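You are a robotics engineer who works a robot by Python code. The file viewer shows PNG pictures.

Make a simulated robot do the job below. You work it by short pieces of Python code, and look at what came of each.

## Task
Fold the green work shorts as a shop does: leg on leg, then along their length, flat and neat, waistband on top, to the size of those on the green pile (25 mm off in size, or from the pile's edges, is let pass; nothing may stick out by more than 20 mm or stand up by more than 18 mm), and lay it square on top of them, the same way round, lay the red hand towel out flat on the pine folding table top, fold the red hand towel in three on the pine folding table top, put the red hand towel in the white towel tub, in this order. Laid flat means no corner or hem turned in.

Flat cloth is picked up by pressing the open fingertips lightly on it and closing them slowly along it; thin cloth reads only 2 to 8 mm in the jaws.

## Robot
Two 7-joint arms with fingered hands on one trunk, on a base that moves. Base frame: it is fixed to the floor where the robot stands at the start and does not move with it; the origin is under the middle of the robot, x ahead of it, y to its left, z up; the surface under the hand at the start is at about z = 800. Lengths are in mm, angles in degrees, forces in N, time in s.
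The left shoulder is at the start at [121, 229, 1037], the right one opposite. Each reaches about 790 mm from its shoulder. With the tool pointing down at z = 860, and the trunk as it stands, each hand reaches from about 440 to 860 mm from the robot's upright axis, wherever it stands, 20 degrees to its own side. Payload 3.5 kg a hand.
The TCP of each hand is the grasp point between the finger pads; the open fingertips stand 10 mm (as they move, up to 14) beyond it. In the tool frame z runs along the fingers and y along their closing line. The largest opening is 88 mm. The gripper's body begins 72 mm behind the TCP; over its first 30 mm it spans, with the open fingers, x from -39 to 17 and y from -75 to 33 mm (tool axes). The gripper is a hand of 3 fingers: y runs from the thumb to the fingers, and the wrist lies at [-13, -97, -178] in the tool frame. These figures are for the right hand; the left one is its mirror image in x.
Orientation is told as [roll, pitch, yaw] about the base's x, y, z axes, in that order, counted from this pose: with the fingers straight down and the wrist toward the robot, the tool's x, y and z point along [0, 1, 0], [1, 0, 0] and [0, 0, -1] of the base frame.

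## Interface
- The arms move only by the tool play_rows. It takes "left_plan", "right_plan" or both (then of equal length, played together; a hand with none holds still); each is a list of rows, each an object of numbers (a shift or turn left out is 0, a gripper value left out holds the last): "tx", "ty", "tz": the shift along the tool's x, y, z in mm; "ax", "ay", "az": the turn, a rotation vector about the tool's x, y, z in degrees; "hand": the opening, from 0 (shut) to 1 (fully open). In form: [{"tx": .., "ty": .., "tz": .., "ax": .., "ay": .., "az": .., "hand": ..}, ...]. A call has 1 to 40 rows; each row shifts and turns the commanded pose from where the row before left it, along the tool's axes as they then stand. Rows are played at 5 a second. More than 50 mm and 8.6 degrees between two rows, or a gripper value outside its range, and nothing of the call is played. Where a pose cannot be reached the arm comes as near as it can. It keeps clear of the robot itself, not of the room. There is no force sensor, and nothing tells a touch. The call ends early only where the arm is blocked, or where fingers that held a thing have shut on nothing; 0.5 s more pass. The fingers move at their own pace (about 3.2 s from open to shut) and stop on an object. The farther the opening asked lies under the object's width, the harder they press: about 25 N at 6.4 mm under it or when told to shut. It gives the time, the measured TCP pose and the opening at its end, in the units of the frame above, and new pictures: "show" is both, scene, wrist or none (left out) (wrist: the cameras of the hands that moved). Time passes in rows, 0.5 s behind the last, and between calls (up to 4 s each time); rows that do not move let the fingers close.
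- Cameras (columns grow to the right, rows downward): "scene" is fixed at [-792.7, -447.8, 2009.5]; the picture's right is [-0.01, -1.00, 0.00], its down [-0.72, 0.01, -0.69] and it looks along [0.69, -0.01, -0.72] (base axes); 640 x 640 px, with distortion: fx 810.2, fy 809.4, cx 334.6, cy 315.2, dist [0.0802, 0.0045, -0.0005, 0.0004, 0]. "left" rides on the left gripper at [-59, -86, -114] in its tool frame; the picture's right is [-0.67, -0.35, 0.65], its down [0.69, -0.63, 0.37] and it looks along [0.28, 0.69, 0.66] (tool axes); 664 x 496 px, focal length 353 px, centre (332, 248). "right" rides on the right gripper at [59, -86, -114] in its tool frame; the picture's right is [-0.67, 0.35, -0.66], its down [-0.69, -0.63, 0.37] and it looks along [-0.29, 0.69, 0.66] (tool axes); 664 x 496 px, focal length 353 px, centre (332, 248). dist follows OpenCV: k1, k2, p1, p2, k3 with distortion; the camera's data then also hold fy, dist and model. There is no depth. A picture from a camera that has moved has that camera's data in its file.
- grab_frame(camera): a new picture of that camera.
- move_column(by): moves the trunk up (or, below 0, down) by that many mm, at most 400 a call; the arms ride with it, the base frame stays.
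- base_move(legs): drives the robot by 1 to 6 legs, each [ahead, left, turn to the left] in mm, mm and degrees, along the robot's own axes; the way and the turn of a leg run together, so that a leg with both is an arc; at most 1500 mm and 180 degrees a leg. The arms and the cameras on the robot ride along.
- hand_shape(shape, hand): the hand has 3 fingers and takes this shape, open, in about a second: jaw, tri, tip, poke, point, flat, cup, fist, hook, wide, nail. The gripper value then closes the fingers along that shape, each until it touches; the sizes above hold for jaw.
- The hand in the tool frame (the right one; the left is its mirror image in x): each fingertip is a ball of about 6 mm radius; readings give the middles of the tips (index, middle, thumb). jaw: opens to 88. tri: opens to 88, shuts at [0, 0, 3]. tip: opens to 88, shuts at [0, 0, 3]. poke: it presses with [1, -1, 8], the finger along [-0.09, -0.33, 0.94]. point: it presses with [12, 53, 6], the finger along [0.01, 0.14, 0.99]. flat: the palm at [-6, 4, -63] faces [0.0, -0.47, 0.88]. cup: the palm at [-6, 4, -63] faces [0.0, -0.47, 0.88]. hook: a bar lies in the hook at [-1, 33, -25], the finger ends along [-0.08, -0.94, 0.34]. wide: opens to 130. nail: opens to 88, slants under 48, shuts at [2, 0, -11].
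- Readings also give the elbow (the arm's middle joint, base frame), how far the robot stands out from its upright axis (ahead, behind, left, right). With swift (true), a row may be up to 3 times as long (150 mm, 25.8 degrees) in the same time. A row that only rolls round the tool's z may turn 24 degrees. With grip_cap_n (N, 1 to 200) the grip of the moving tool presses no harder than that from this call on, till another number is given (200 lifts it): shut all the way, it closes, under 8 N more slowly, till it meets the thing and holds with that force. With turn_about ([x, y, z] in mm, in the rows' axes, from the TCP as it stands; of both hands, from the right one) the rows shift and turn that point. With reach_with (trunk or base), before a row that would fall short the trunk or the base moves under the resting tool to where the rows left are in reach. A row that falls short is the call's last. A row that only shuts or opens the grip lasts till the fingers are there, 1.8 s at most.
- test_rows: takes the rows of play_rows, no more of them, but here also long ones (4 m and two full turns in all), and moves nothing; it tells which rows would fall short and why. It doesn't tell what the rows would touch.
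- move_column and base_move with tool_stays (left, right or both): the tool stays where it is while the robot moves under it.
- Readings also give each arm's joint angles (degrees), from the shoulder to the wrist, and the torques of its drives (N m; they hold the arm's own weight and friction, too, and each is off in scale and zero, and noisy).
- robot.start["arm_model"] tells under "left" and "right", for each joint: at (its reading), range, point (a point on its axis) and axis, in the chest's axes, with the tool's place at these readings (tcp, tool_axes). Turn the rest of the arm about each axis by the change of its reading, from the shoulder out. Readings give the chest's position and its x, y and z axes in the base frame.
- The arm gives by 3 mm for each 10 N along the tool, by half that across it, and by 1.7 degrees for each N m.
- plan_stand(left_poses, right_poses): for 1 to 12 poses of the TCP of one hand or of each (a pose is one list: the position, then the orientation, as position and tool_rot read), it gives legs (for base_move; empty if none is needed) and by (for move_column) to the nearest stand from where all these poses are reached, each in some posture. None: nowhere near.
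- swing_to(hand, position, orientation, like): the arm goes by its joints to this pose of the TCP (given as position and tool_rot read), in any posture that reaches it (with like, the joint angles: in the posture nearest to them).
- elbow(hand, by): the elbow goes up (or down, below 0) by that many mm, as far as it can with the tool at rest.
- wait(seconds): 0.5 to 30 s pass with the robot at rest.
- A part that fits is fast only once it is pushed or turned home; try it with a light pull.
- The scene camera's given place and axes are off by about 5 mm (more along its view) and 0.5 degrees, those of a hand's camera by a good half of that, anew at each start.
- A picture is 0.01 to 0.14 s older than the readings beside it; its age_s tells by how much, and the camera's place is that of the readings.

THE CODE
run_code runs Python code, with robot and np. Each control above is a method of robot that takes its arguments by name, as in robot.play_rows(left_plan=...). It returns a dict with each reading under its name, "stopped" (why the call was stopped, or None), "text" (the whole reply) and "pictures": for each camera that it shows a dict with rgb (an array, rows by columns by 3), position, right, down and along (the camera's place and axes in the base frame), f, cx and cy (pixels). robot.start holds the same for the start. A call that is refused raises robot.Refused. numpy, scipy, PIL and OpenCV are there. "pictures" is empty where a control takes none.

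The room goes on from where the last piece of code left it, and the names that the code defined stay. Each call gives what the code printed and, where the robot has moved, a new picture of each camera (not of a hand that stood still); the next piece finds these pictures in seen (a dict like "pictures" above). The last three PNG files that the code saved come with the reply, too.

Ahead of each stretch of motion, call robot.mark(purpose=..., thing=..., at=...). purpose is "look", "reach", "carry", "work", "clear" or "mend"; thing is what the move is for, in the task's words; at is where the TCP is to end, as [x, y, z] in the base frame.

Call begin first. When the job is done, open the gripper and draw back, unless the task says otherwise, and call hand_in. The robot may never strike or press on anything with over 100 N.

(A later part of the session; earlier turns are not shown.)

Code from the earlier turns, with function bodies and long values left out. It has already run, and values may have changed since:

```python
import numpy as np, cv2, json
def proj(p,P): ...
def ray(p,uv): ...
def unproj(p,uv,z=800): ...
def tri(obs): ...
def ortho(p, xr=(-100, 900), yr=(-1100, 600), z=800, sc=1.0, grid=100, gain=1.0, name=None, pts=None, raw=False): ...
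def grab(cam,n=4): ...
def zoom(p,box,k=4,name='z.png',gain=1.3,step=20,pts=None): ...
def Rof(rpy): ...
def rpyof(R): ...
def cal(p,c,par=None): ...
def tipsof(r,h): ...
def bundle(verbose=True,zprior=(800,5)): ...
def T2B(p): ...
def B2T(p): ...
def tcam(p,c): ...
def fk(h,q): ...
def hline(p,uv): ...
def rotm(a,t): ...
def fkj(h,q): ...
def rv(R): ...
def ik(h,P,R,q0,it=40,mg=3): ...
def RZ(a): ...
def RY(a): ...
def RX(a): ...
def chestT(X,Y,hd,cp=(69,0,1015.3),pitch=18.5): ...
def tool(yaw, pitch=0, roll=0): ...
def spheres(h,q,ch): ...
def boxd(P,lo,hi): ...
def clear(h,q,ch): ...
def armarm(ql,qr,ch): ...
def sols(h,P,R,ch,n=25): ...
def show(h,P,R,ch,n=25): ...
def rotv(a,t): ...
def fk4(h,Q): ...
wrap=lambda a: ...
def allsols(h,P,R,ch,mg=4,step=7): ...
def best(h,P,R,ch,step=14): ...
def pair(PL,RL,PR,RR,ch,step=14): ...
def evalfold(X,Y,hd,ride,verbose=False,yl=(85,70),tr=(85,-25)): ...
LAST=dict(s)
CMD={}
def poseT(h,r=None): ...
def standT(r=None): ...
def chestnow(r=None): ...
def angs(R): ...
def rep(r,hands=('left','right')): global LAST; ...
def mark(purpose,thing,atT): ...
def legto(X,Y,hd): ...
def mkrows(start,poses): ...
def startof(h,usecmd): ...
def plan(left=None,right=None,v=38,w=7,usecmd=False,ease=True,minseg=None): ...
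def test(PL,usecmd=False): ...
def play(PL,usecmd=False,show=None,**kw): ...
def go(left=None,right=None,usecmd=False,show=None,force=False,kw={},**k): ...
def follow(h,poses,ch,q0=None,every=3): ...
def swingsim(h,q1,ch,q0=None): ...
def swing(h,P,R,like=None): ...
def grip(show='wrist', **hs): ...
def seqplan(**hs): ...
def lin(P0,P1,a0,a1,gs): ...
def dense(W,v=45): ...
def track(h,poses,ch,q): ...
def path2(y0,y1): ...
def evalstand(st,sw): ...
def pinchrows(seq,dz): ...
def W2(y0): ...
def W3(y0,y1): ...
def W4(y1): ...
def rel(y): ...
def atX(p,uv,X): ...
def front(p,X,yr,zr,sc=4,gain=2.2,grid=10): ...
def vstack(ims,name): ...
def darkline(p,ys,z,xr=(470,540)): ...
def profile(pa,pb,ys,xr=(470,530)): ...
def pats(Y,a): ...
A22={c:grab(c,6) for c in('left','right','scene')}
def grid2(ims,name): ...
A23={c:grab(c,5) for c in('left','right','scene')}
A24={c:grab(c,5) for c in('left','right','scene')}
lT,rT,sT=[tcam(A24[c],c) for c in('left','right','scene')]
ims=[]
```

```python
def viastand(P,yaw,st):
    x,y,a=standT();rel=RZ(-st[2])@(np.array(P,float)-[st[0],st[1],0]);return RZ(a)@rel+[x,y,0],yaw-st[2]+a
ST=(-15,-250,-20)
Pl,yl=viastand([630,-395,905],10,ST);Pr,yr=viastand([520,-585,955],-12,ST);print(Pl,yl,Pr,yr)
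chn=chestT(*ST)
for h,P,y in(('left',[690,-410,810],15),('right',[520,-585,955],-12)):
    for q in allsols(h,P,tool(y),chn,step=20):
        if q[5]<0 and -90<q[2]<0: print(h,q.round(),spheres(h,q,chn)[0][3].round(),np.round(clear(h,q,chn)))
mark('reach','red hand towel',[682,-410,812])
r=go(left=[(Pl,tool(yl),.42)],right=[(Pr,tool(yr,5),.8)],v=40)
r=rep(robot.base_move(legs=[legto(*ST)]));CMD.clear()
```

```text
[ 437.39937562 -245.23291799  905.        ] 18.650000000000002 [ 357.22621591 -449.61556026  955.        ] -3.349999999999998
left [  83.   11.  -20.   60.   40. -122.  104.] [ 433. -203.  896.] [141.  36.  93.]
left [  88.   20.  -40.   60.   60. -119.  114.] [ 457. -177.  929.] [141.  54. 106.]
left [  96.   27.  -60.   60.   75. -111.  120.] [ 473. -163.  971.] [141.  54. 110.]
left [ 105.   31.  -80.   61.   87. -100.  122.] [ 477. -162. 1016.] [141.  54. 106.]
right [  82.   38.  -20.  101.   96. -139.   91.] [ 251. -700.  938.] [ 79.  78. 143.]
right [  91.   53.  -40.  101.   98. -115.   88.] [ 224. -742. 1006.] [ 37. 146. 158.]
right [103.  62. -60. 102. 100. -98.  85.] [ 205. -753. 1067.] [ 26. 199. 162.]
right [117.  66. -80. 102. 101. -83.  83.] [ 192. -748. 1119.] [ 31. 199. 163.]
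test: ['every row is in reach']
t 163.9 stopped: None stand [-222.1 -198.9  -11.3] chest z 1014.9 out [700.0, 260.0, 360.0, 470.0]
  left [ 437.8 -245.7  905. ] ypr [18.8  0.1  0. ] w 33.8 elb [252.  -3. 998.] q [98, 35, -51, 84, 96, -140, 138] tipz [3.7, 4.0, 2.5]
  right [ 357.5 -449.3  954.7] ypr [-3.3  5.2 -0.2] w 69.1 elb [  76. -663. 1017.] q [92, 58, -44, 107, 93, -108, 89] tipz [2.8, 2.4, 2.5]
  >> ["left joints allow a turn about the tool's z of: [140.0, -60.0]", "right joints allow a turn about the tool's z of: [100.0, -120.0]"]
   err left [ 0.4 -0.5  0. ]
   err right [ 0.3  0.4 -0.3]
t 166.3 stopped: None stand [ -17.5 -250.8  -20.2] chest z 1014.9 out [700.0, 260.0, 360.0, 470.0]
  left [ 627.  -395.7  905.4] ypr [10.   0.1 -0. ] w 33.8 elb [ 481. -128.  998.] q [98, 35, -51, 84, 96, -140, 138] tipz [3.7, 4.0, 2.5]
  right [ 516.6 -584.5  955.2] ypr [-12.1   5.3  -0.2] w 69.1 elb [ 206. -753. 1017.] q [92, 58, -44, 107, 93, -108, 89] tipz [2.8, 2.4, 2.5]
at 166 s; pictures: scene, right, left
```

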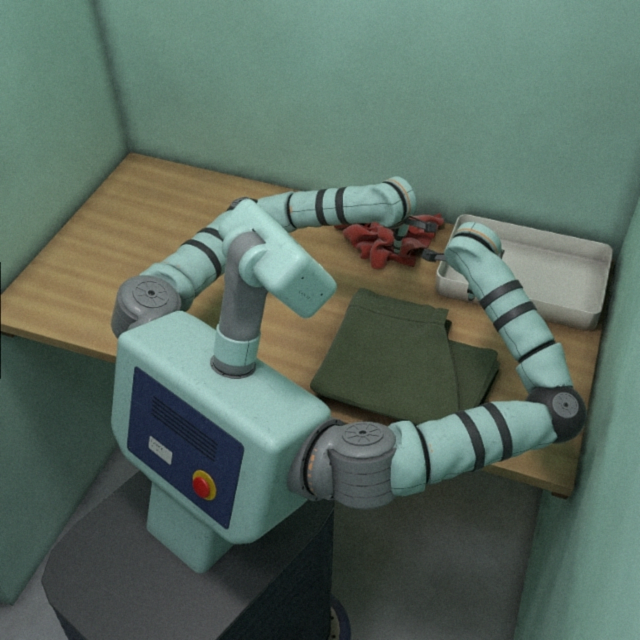

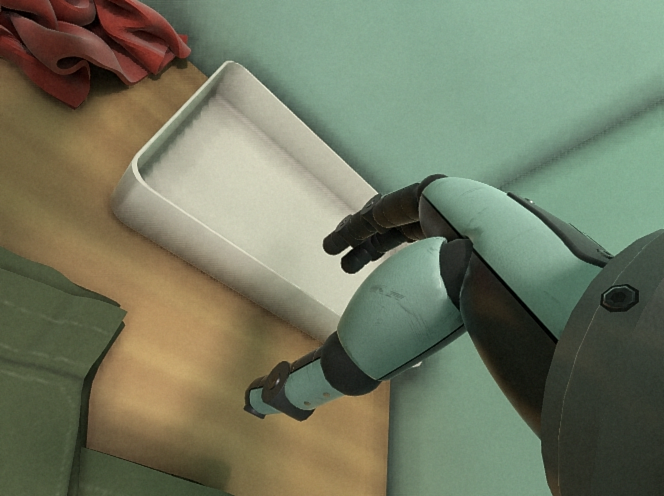

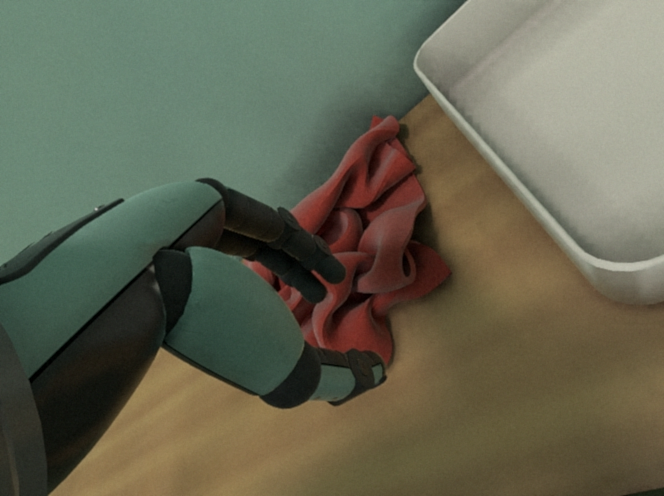

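```python
import inspect
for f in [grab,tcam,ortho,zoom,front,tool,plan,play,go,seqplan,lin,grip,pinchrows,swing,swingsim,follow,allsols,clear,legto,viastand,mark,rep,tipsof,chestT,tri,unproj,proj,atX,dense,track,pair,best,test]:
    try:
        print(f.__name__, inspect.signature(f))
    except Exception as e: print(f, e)
from PIL import Image
S=grab('scene',4); L=grab('left',4); Rr=grab('right',4)
print(type(S), S.keys() if hasattr(S,'keys') else None)
Image.fromarray(np.clip(S['rgb'],0,255).astype(np.uint8)).resize((1280,1280)).save('s.png')
Image.fromarray(np.clip(L['rgb'],0,255).astype(np.uint8)).resize((1328,992)).save('l.png')
Image.fromarray(np.clip(Rr['rgb'],0,255).astype(np.uint8)).resize((1328,992)).save('r.png')
```

```text
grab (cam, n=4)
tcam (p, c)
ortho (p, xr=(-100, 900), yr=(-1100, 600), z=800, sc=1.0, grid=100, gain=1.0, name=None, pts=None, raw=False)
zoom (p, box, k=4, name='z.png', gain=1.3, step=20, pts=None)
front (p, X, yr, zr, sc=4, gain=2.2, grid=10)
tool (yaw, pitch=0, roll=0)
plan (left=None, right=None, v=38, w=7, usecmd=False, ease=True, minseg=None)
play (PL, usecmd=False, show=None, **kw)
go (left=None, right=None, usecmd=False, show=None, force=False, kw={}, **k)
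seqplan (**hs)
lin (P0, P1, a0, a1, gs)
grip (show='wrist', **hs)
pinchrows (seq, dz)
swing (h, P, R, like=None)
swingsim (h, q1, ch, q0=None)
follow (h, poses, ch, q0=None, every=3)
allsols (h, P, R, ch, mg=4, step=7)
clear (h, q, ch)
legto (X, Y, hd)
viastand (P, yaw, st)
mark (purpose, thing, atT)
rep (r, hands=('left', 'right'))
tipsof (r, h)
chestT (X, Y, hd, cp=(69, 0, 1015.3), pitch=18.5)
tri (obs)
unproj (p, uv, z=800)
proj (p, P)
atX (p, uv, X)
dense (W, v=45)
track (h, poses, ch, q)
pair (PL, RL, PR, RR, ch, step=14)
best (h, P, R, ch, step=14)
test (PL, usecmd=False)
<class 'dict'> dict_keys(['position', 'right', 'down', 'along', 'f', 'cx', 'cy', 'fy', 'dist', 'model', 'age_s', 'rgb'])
at 166 s; pictures: s.png, l.png, r.png
```

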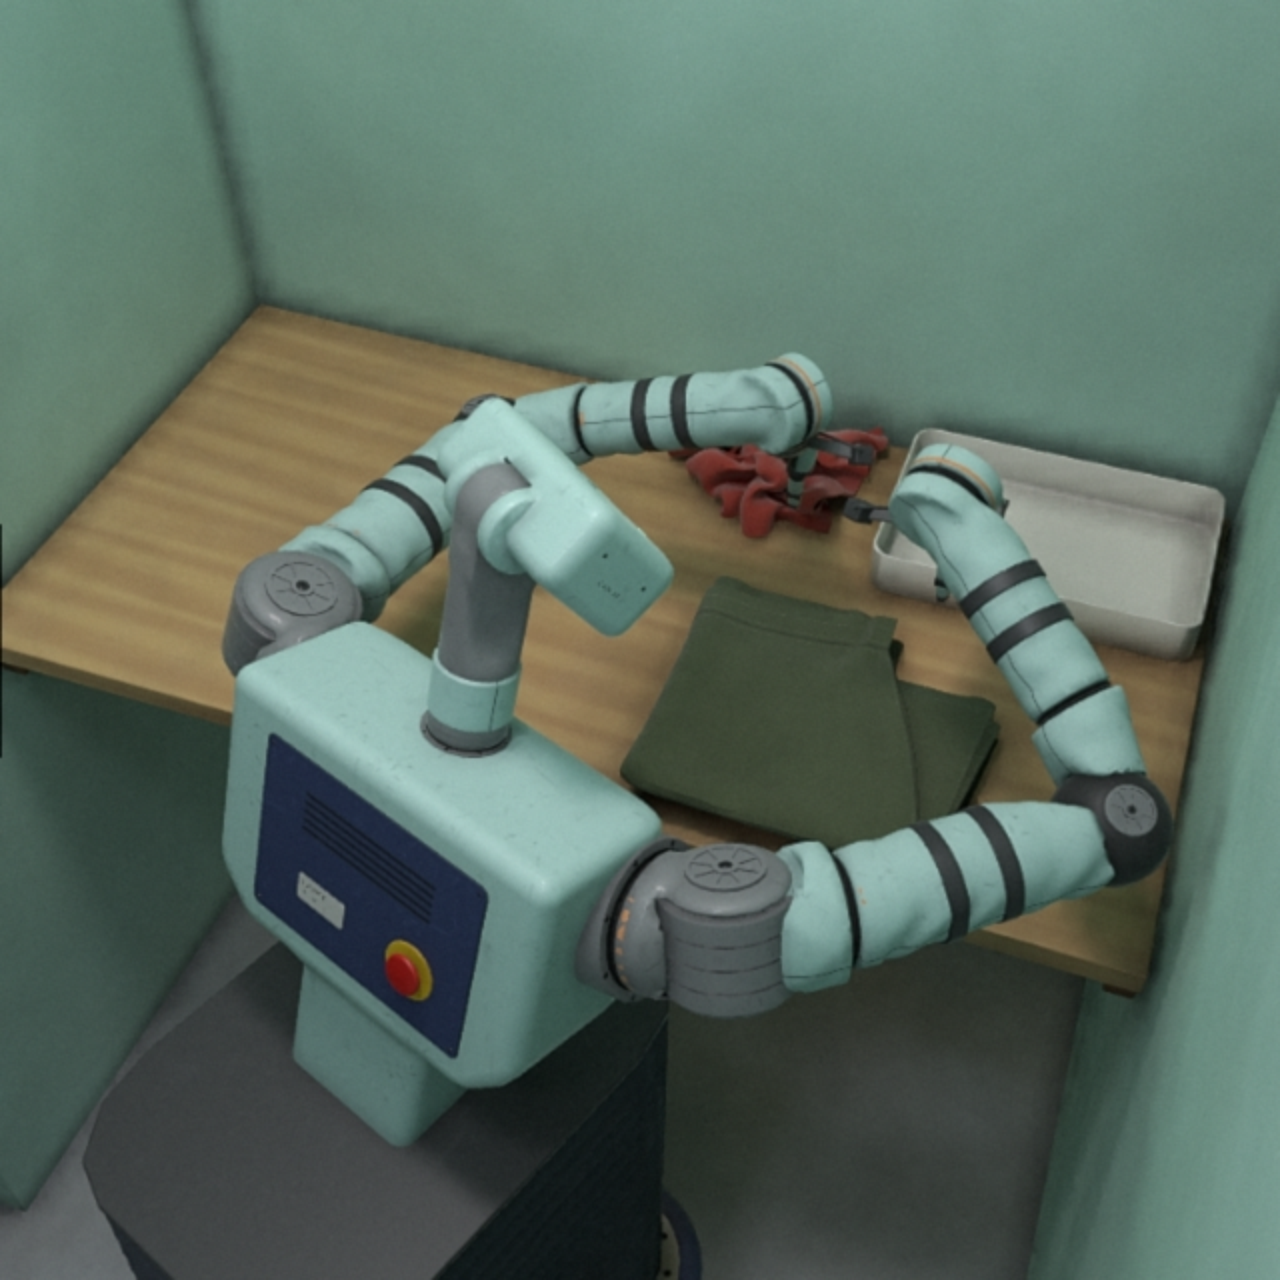

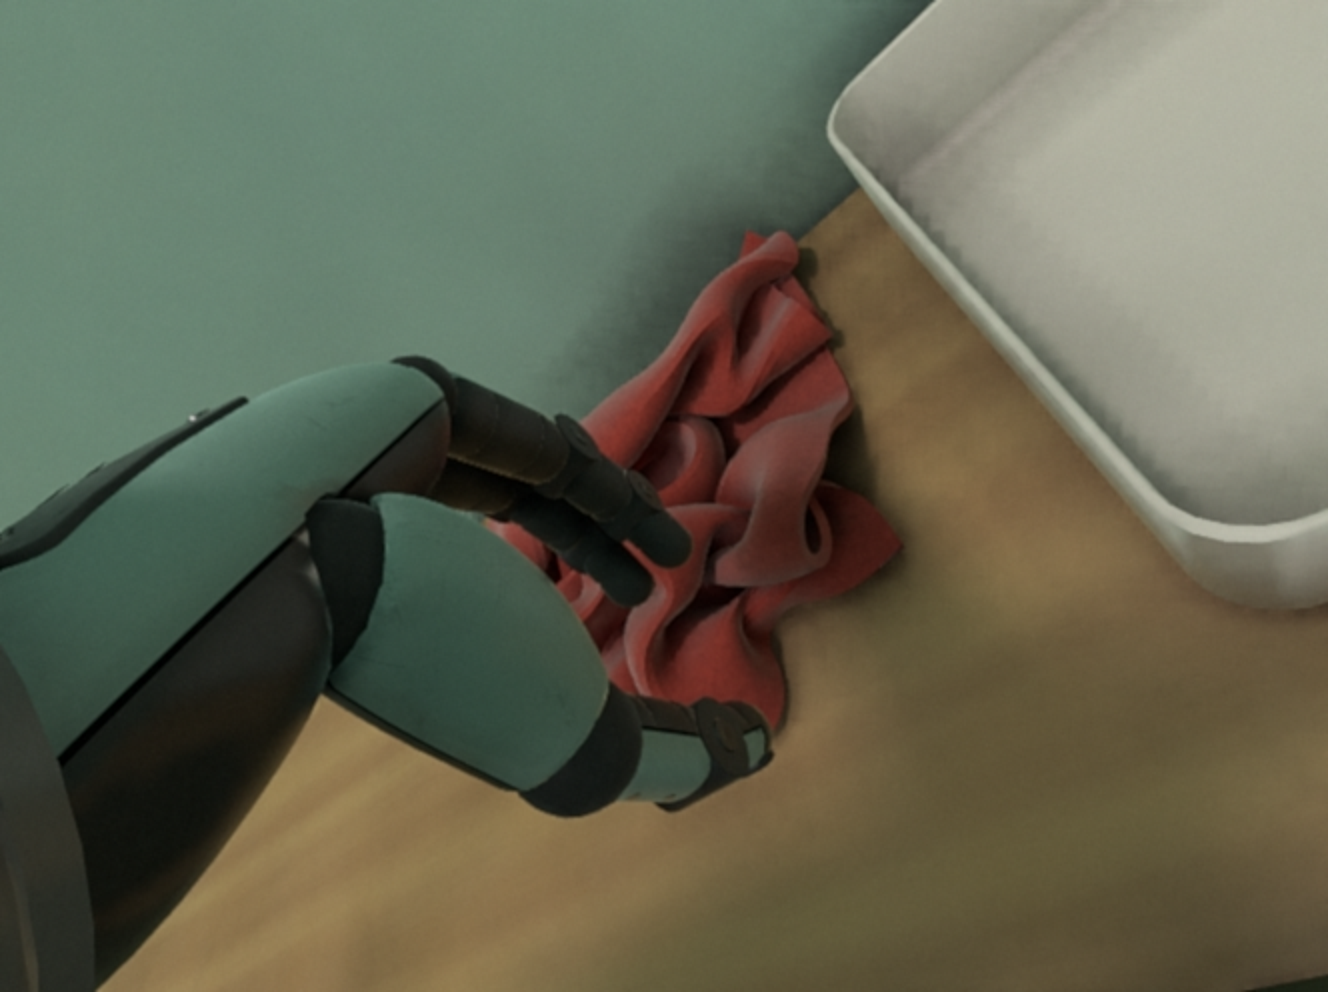

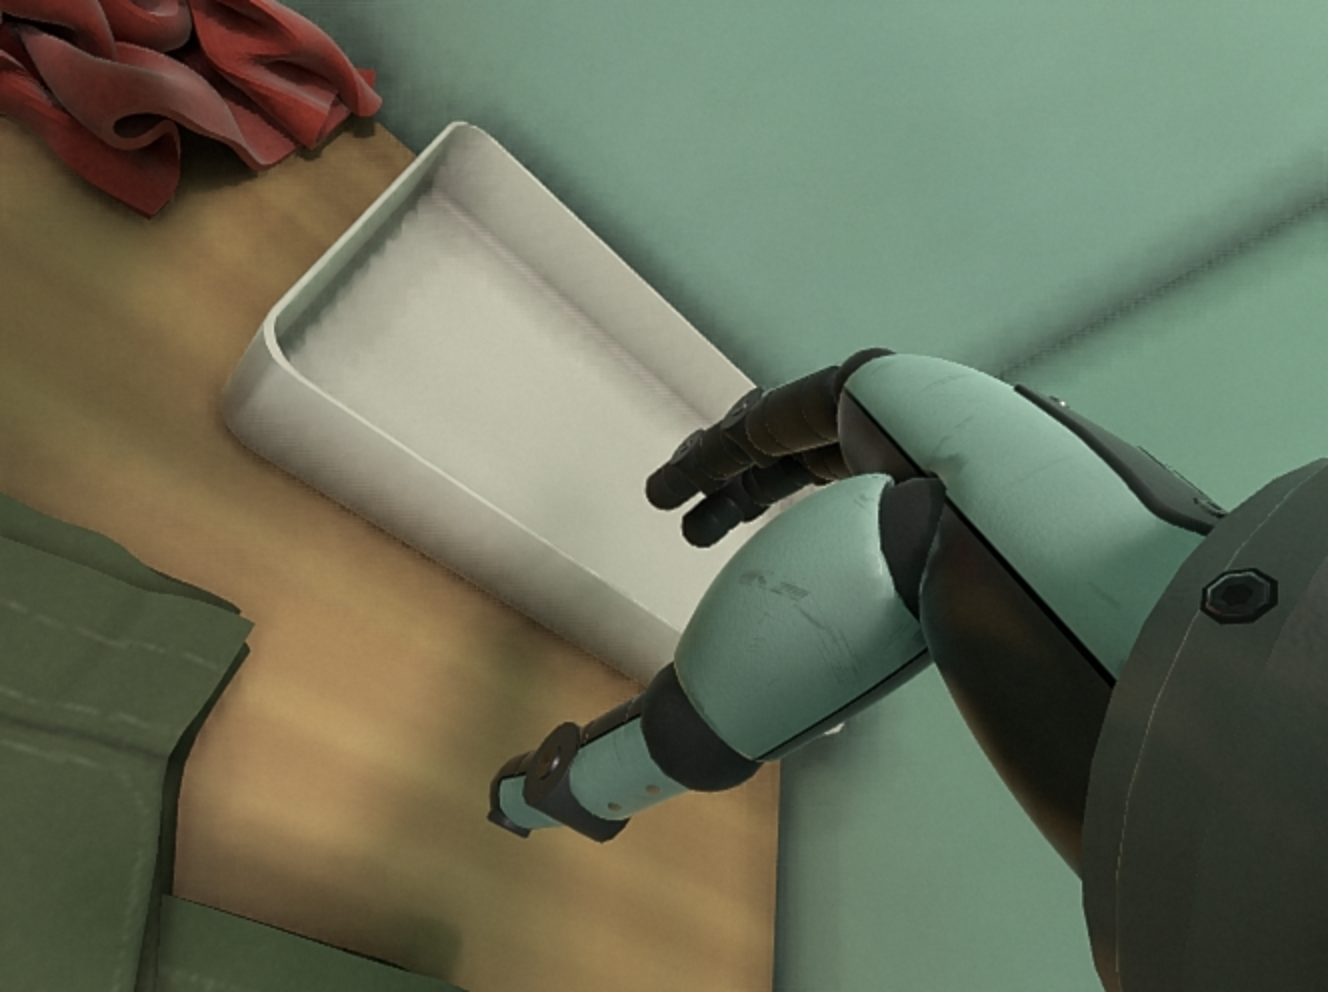

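```python
pl=tcam(L,'left'); pr=tcam(Rr,'right'); ps=tcam(S,'scene')
zoom(pl,(300,100,480,380),k=5,name='z1.png',gain=1.6)
zoom(pr,(0,0,210,130),k=6,name='z2.png',gain=1.6)
```

```text
at 166 s; pictures: z1.png, z2.png
```

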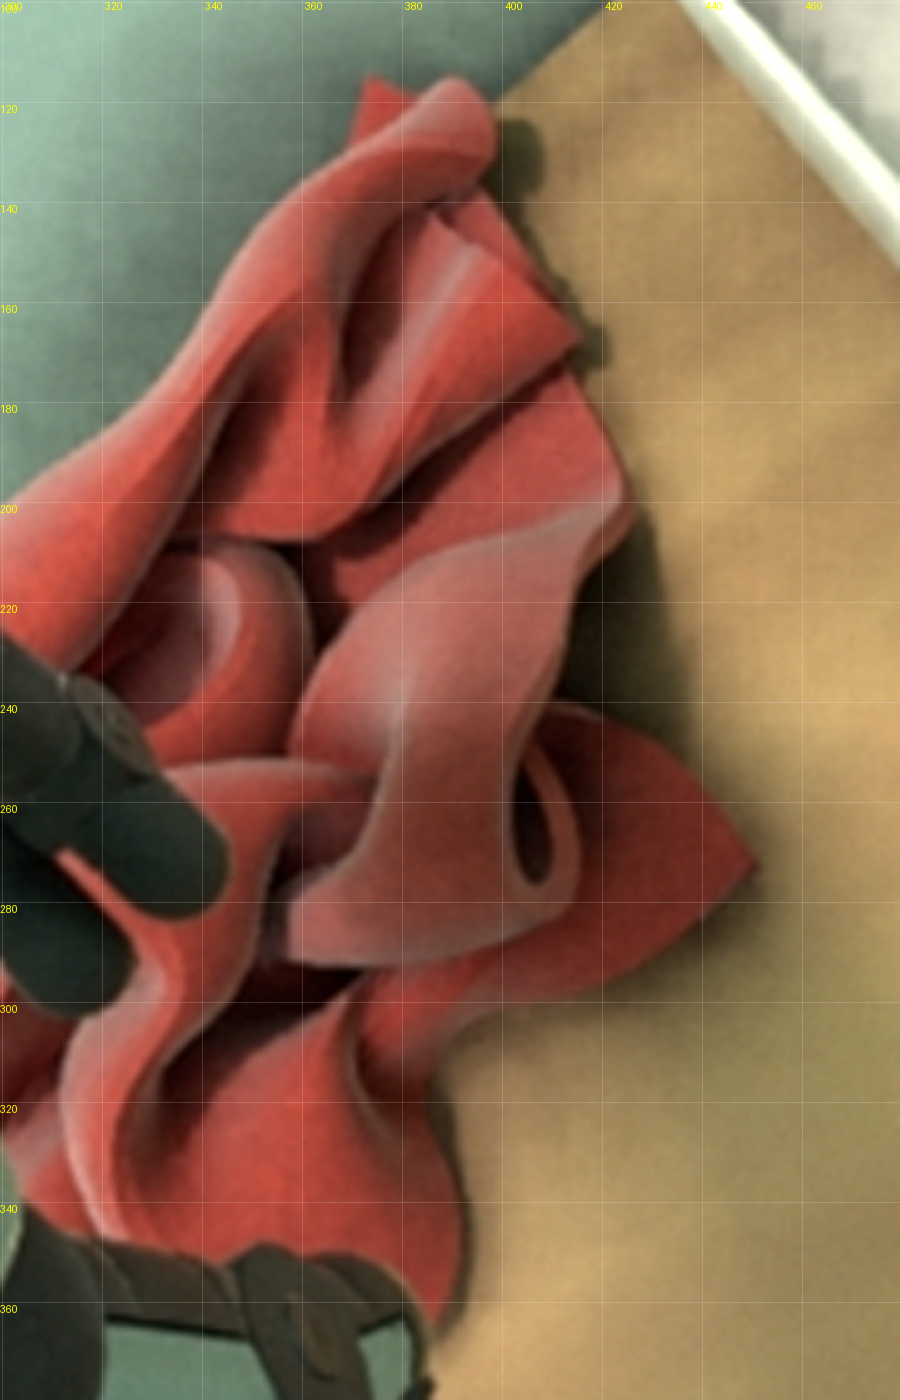

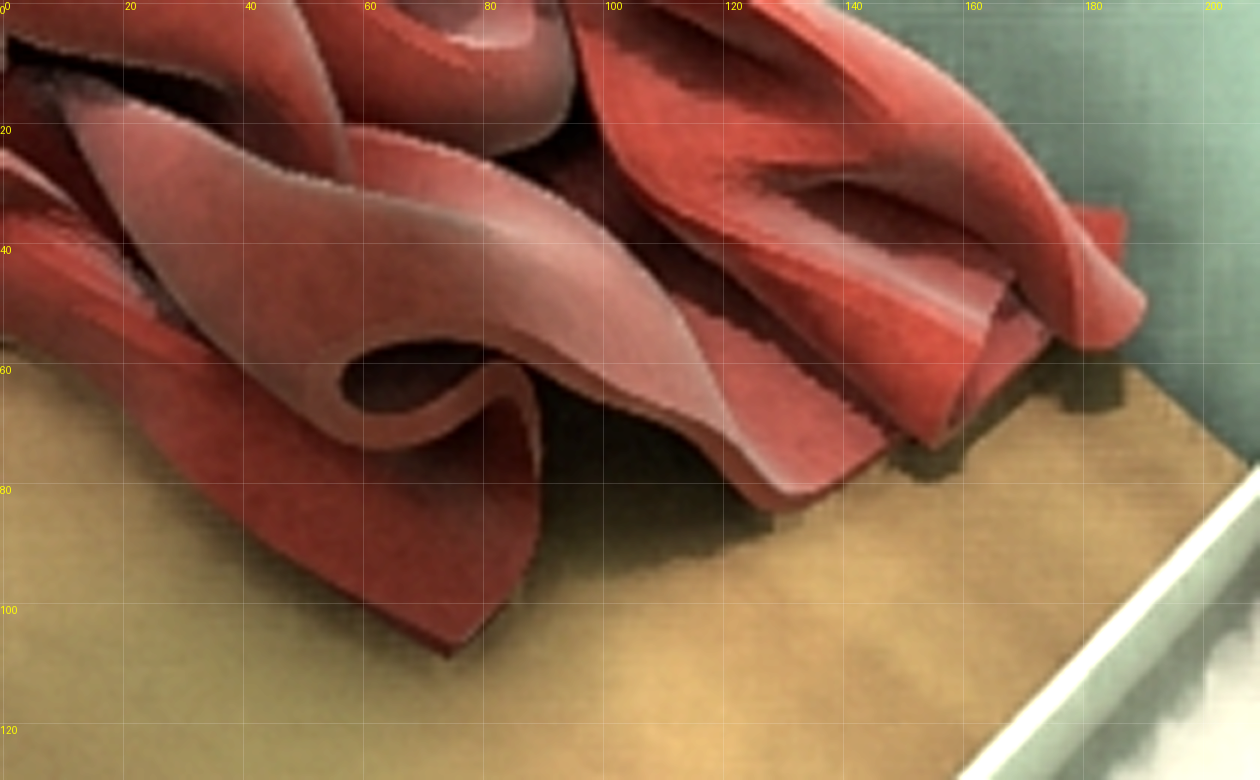

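```python
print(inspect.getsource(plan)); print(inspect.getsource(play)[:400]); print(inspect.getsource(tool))
print(tri([(pl,(451.5,272.3)),(pr,(74.5,108.0))]))
print('loop end',tri([(pl,(409,282)),(pr,(51,66))]))
print('B',tri([(pl,(373,115)),(pr,(186.5,35))]))
for uv in [(451.5,272.3),(440,256),(430,246),(415,241),(440,283),(425,294),(410,299),(395,302),(386,315),(392,345)]:
    print(uv,unproj(pl,uv,805).round(1))
a=ortho(pl,(610,760),(-470,-320),z=805,sc=5,grid=10,gain=1.6)
b=ortho(pr,(610,760),(-470,-320),z=805,sc=5,grid=10,gain=1.6)
im=Image.new('RGB',(a.size[0]*2,a.size[1]));im.paste(a,(0,0));im.paste(b,(a.size[0],0));im.save('o.png')
print(np.array([B2T(t) for t in tipsof(LAST,'left')]).round(1))
```

```text
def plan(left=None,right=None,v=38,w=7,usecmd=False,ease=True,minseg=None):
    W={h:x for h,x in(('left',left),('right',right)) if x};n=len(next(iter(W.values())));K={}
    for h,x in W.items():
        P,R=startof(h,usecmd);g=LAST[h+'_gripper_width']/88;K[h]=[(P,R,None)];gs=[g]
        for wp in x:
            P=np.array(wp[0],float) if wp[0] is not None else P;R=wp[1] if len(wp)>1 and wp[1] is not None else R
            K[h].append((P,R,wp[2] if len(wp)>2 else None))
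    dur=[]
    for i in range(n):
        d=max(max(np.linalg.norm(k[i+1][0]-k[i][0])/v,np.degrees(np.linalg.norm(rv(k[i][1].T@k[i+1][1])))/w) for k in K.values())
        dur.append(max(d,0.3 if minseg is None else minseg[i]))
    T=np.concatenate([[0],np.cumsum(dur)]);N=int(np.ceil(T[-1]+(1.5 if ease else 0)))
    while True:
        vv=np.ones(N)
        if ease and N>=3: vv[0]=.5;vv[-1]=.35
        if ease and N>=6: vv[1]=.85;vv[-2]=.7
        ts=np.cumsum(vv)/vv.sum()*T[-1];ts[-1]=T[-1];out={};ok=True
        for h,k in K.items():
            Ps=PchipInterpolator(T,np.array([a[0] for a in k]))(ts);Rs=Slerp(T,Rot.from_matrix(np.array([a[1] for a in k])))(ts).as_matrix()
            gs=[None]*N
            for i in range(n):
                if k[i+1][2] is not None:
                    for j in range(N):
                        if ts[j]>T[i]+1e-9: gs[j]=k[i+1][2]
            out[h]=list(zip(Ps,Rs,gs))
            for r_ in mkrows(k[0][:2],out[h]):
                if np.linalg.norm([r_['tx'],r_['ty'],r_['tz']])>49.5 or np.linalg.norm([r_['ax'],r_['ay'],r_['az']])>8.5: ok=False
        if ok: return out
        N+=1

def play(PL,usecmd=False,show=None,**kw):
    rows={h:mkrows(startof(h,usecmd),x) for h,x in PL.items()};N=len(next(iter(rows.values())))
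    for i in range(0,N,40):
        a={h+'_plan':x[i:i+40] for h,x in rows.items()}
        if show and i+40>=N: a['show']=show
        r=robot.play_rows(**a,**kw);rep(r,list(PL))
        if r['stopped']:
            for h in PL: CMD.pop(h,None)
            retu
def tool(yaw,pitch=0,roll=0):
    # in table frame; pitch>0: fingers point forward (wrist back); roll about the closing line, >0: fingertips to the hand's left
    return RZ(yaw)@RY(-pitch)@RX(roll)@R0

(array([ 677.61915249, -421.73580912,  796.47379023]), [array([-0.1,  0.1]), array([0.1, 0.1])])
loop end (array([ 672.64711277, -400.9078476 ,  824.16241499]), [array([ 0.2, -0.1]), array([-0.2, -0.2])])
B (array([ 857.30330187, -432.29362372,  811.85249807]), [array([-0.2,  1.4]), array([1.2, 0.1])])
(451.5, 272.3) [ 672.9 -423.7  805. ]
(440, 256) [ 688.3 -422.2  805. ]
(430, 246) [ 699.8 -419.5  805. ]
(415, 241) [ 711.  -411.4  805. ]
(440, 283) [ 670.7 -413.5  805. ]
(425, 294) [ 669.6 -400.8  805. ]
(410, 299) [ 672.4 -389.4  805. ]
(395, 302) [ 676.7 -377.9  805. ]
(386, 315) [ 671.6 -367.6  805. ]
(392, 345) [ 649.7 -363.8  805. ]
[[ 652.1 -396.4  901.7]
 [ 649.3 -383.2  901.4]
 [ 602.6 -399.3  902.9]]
at 166 s; pictures: o.png
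```

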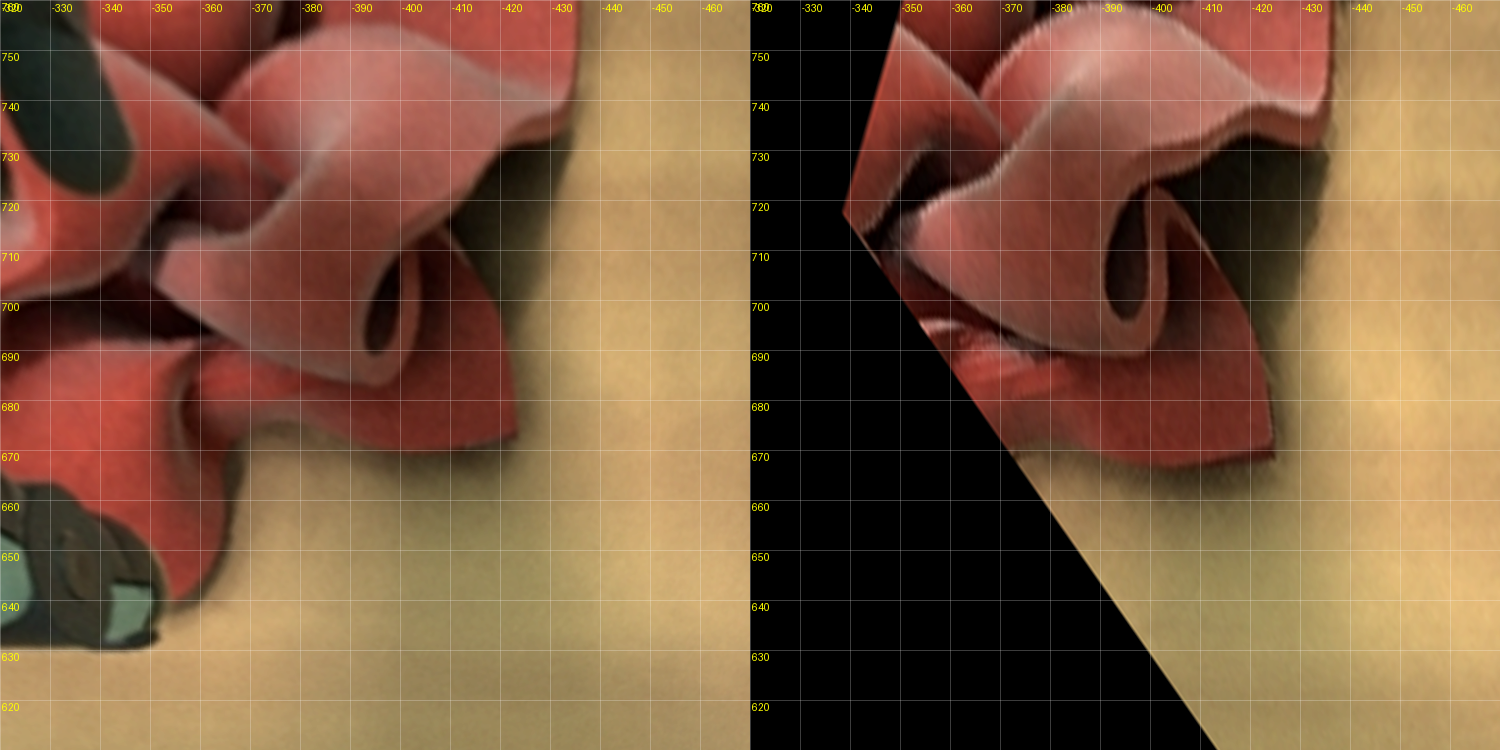

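```python
th=np.array(LAST['left_fingertips'][2]);print(LAST['left_fingertips'])
def bythumb(T,a): 
    R=tool(*a);return (np.array(T,float)-R@th,R)
W1=[bythumb((668,-413,845),(0,20,0)),bythumb((679,-413,818),(-3,23,0)),bythumb((679.5,-413,807.5),(-3,23,0))]
PL=plan(left=W1,v=30,minseg=[1,1,1.6])
ch=chestnow()
follow('left',PL['left'],ch,every=2)
W2=[bythumb((650,-416,807.5),(0,21,0)),bythumb((614,-421,807.5),(8,13,0))]
follow('left',[(a,b,None) for a,b in W1+W2],ch,every=1)
print(test(PL))
```

```text
[[-5.0, 24.6, 3.7], [8.5, 24.2, 4.0], [0.7, -24.6, 2.5]]
0 [ 639. -400.  901.] [  96.   33.  -50.   82.   88. -136.  132.] 0 [ 482. -133.  986.] [194. 126. 121.]
2 [ 674. -410.  876.] [  92.   32.  -53.   81.   65. -119.  118.] 0 [ 479. -131.  964.] [166. 104. 124.]
4 [ 699. -415.  835.] [  89.   34.  -60.   81.   48. -101.  112.] 0 [ 477. -117.  945.] [147.  64. 130.]
6 [ 701. -415.  820.] [ 88.  34. -62.  80.  45. -99. 112.] 0 [ 476. -115.  939.] [146.  49. 131.]
7 [ 701. -415.  819.] [ 87.  34. -62.  80.  45. -99. 112.] 0 [ 476. -115.  938.] [146.  49. 131.]
0 [ 690. -414.  856.] [  88.   32.  -54.   82.   52. -110.  112.] 0 [ 476. -124.  943.] [155.  83. 127.]
1 [ 701. -415.  830.] [  87.   33.  -58.   81.   45. -100.  110.] 0 [ 475. -116.  934.] [146.  59. 130.]
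2 [ 701. -415.  819.] [ 86.  33. -59.  80.  43. -99. 110.] 0 [ 474. -115.  930.] [146.  49. 130.]
3 [ 672. -417.  819.] [  84.   31.  -57.   84.   48. -110.  117.] 0 [ 469. -122.  920.] [173.  50. 127.]
4 [ 637. -418.  815.] [  83.   25.  -50.   83.   59. -129.  127.] 0 [ 458. -148.  905.] [203.  45. 117.]
test: ['every row is in reach']
True
at 166 s; pictures: scene
```

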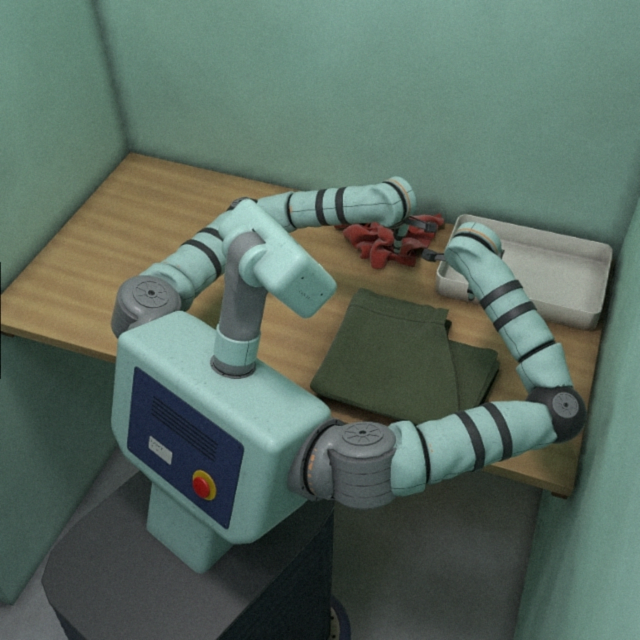

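```python
mark('reach','red hand towel',W1[-1][0])
play(PL)
def look(cams=('left','right','scene'),n=3):
    global pl,pr,ps
    if 'left' in cams: pl=tcam(grab('left',n),'left')
    if 'right' in cams: pr=tcam(grab('right',n),'right')
    if 'scene' in cams: ps=tcam(grab('scene',n),'scene')
look()
print(np.array([B2T(t) for t in tipsof(LAST,'left')]).round(1))
zoom(pl,(220,160,520,460),k=3,name='z1.png',gain=1.8)
zoom(pr,(0,0,210,160),k=5,name='z2.png',gain=1.6)
```

```text
t 168.3 stopped: None stand [ -17.6 -250.8  -20.2] chest z 1015.0 out [770.0, 260.0, 370.0, 470.0]
  left [ 700.  -414.8  821.1] ypr [-3.1 22.8 -0.2] w 35.3 elb [ 474. -111.  941.] q [88, 35, -61, 82, 46, -99, 112] tipz [3.7, 4.0, 1.5]
  >> ["left joints allow a turn about the tool's z of: [130.0, -70.0]"]
   err left [-1.1 -0.   1.7]
[[ 723.9 -421.1  827.2]
 [ 724.3 -407.6  826.8]
 [ 678.8 -412.9  810.5]]
at 168 s; pictures: scene, left, z1.png, z2.png
```

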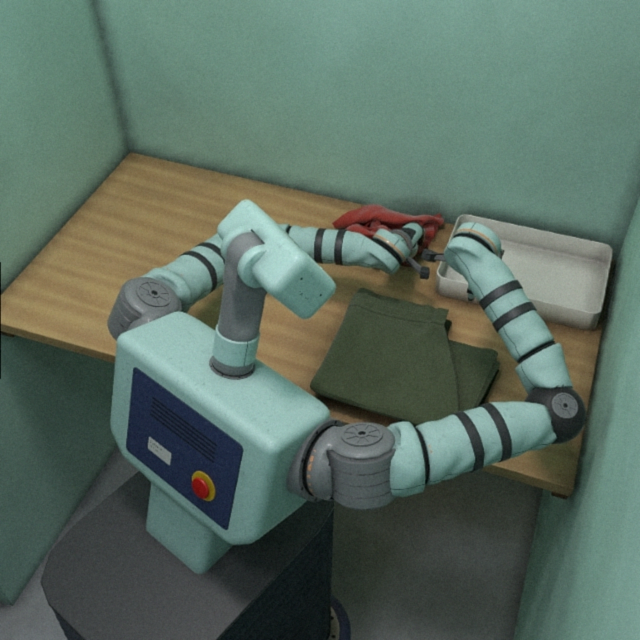

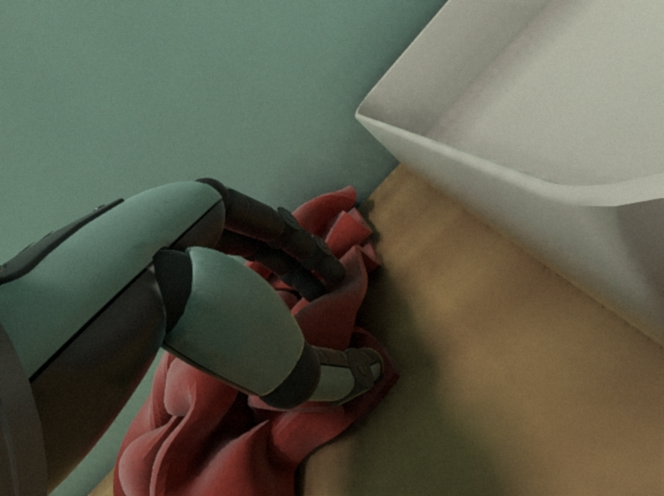

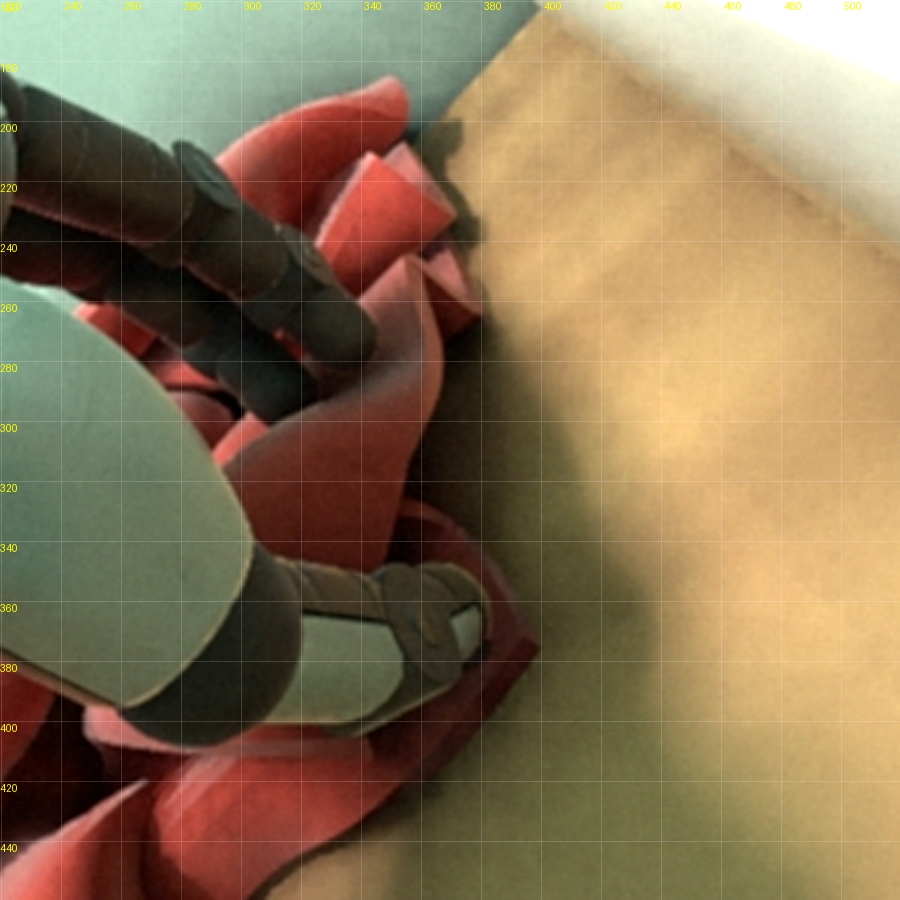

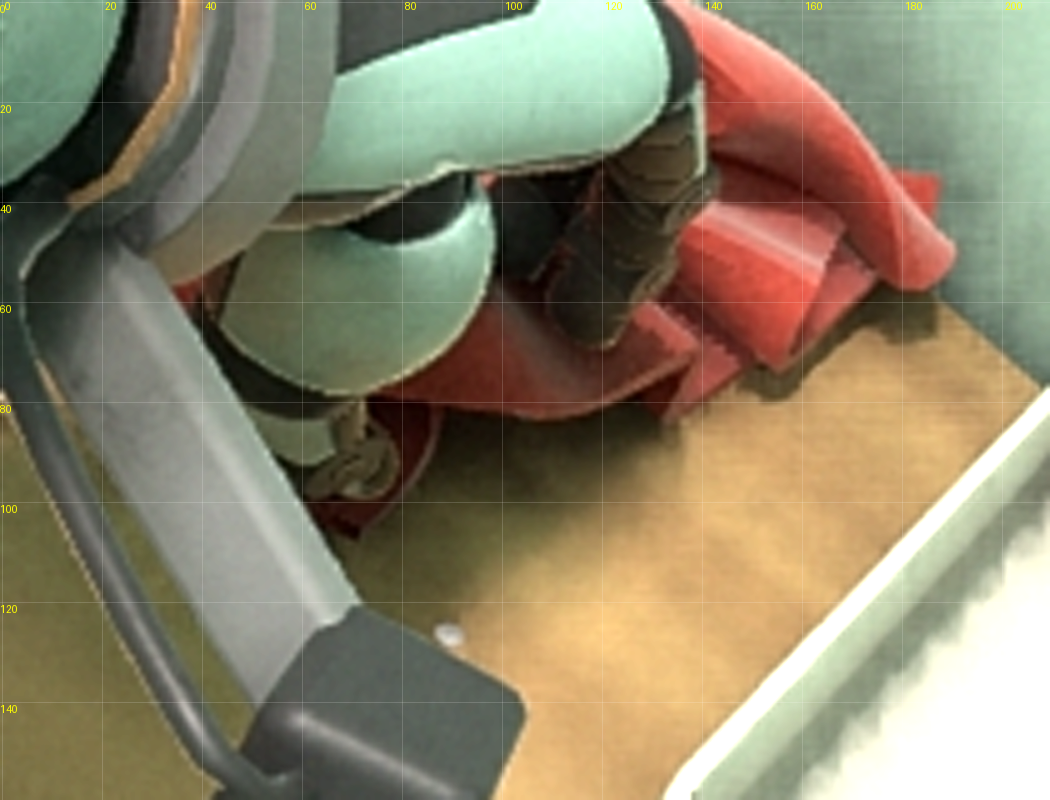

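```python
th=np.array([0.7,-29.5,2.3])
W2=[bythumb((668,-413.5,807.5),(-3,30,0))+(0.52,),bythumb((645,-416,807.5),(-1,29,0)),bythumb((612,-421,807.5),(5,21,0))]
for w_ in W2:
    print(w_[0].round(1),'cam',(w_[0]+w_[1]@np.array([-59,-86,-114])).round())
mark('work','red hand towel',W2[-1][0])
go(left=W2,v=14,w=4,usecmd=True)
look()
print(np.array([B2T(t) for t in tipsof(LAST,'left')]).round(1))
zoom(pl,(220,160,520,460),k=3,name='z1.png',gain=1.8)
zoom(pr,(0,0,210,200),k=4,name='z2.png',gain=1.6)
```

```text
[ 692.3 -415.5  824.2] cam [ 558. -468.  880.]
[ 669.7 -417.1  823.8] cam [ 538. -474.  882.]
[ 638.7 -419.4  820.2] cam [ 523. -489.  896.]
test: ['every row is in reach']
t 170.1 stopped: None stand [ -17.6 -250.8  -20.2] chest z 1014.7 out [710.0, 260.0, 340.0, 470.0]
  left [ 639.6 -419.2  823. ] ypr [ 4.8 21.3 -0. ] w 46.4 elb [ 460. -135.  908.] q [83, 27, -54, 89, 52, -126, 128] tipz [4.0, 3.9, 3.1]
  >> ["left joints allow a turn about the tool's z of: [170.0, -60.0]"]
   err left [0.9 0.1 2.8]
[[ 669.2 -421.7  830.1]
 [ 667.  -407.9  829.8]
 [ 613.4 -421.7  809.4]]
at 170 s; pictures: scene, left, z1.png, z2.png
```

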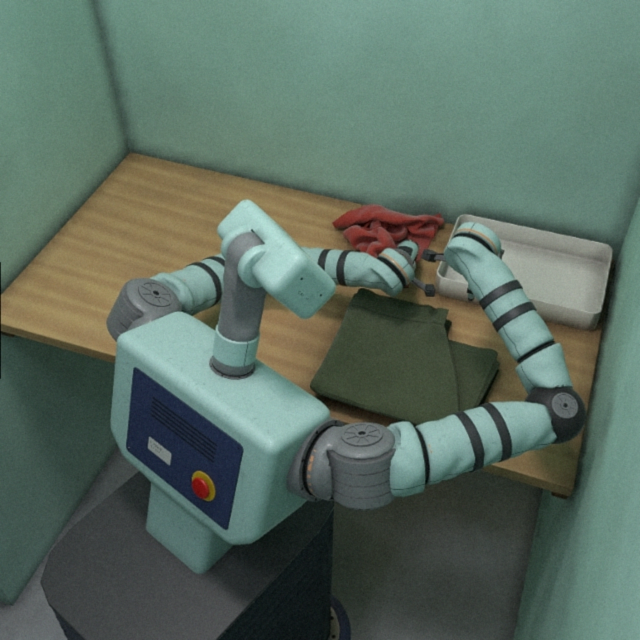

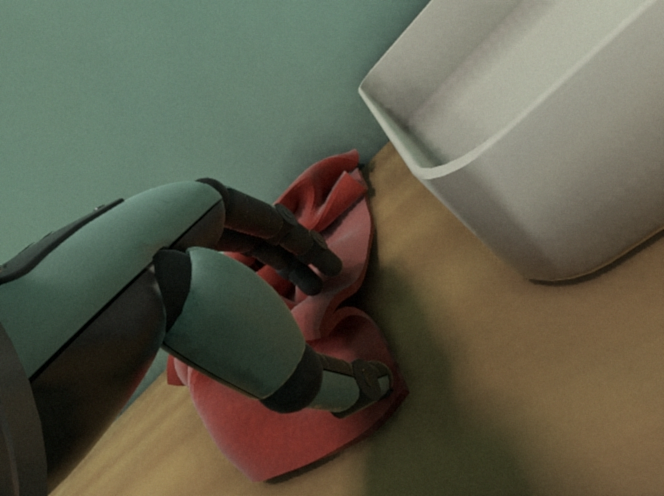

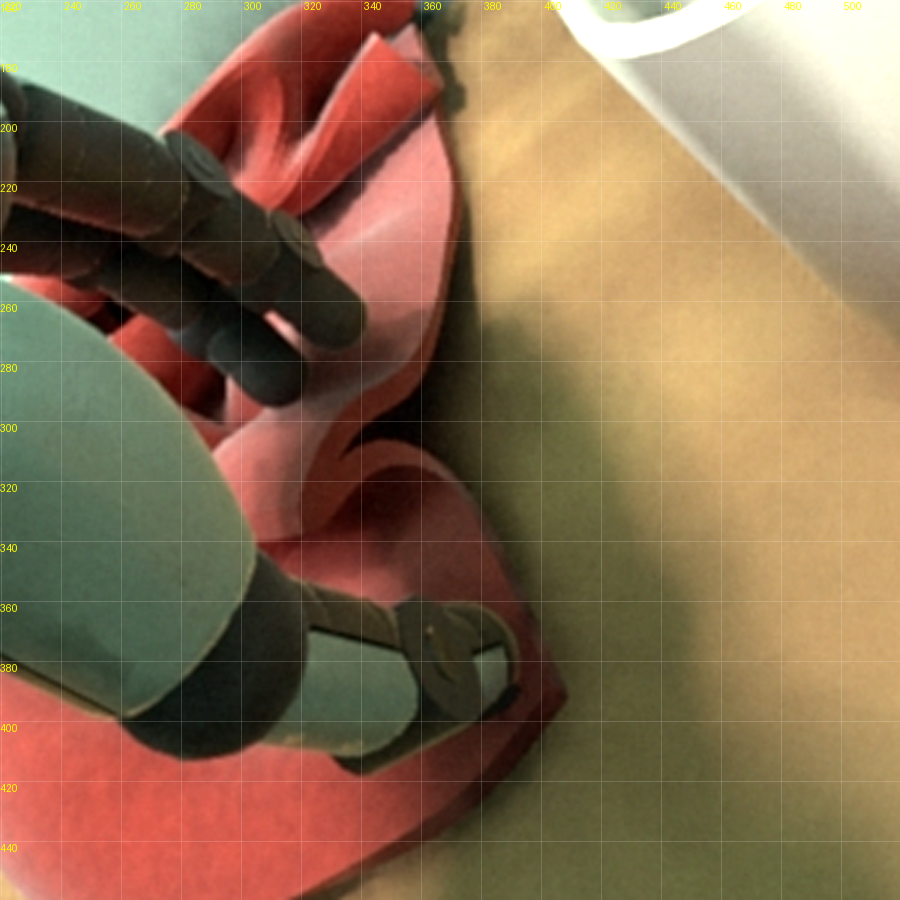

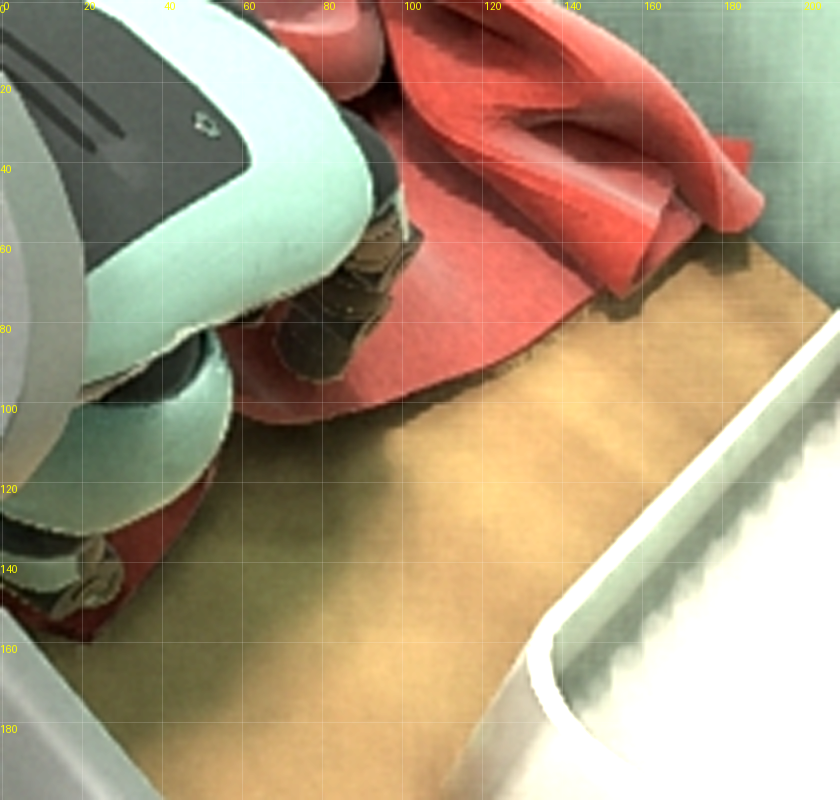

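```python
a=ortho(pl,(580,760),(-470,-300),z=805,sc=4,grid=10,gain=2.0)
b=ortho(pr,(580,760),(-470,-300),z=805,sc=4,grid=10,gain=2.0)
im=Image.new('RGB',(a.size[0]*2,a.size[1]));im.paste(a,(0,0));im.paste(b,(a.size[0],0));im.save('o.png')
for uv,z in [((408,392),805),((376,325),806),((365,312),810),((350,307),814),((333,312),816),((321,335),818),((322,320),824),((340,296),825),((360,280),822)]:
    print(uv,[unproj(pl,uv,zz).round() for zz in (z-5,z,z+5)])
zoom(ps,(320,190,460,310),k=8,name='z2.png',gain=1.3)
```

```text
(408, 392) [array([ 609., -428.,  800.]), array([ 605., -431.,  805.]), array([ 600., -434.,  810.])]
(376, 325) [array([ 649., -420.,  801.]), array([ 643., -424.,  806.]), array([ 636., -428.,  811.])]
(365, 312) [array([ 657., -418.,  805.]), array([ 650., -422.,  810.]), array([ 643., -426.,  815.])]
(350, 307) [array([ 663., -412.,  809.]), array([ 655., -417.,  814.]), array([ 647., -421.,  819.])]
(333, 312) [array([ 666., -402.,  811.]), array([ 658., -407.,  816.]), array([ 650., -412.,  821.])]
(321, 335) [array([ 654., -395.,  813.]), array([ 647., -401.,  818.]), array([ 639., -406.,  823.])]
(322, 320) [array([ 654., -402.,  819.]), array([ 646., -408.,  824.]), array([ 638., -414.,  829.])]
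(340, 296) [array([ 659., -417.,  820.]), array([ 650., -421.,  825.]), array([ 642., -426.,  830.])]
(360, 280) [array([ 663., -428.,  817.]), array([ 655., -432.,  822.]), array([ 646., -435.,  827.])]
at 170 s; pictures: o.png, z2.png
```

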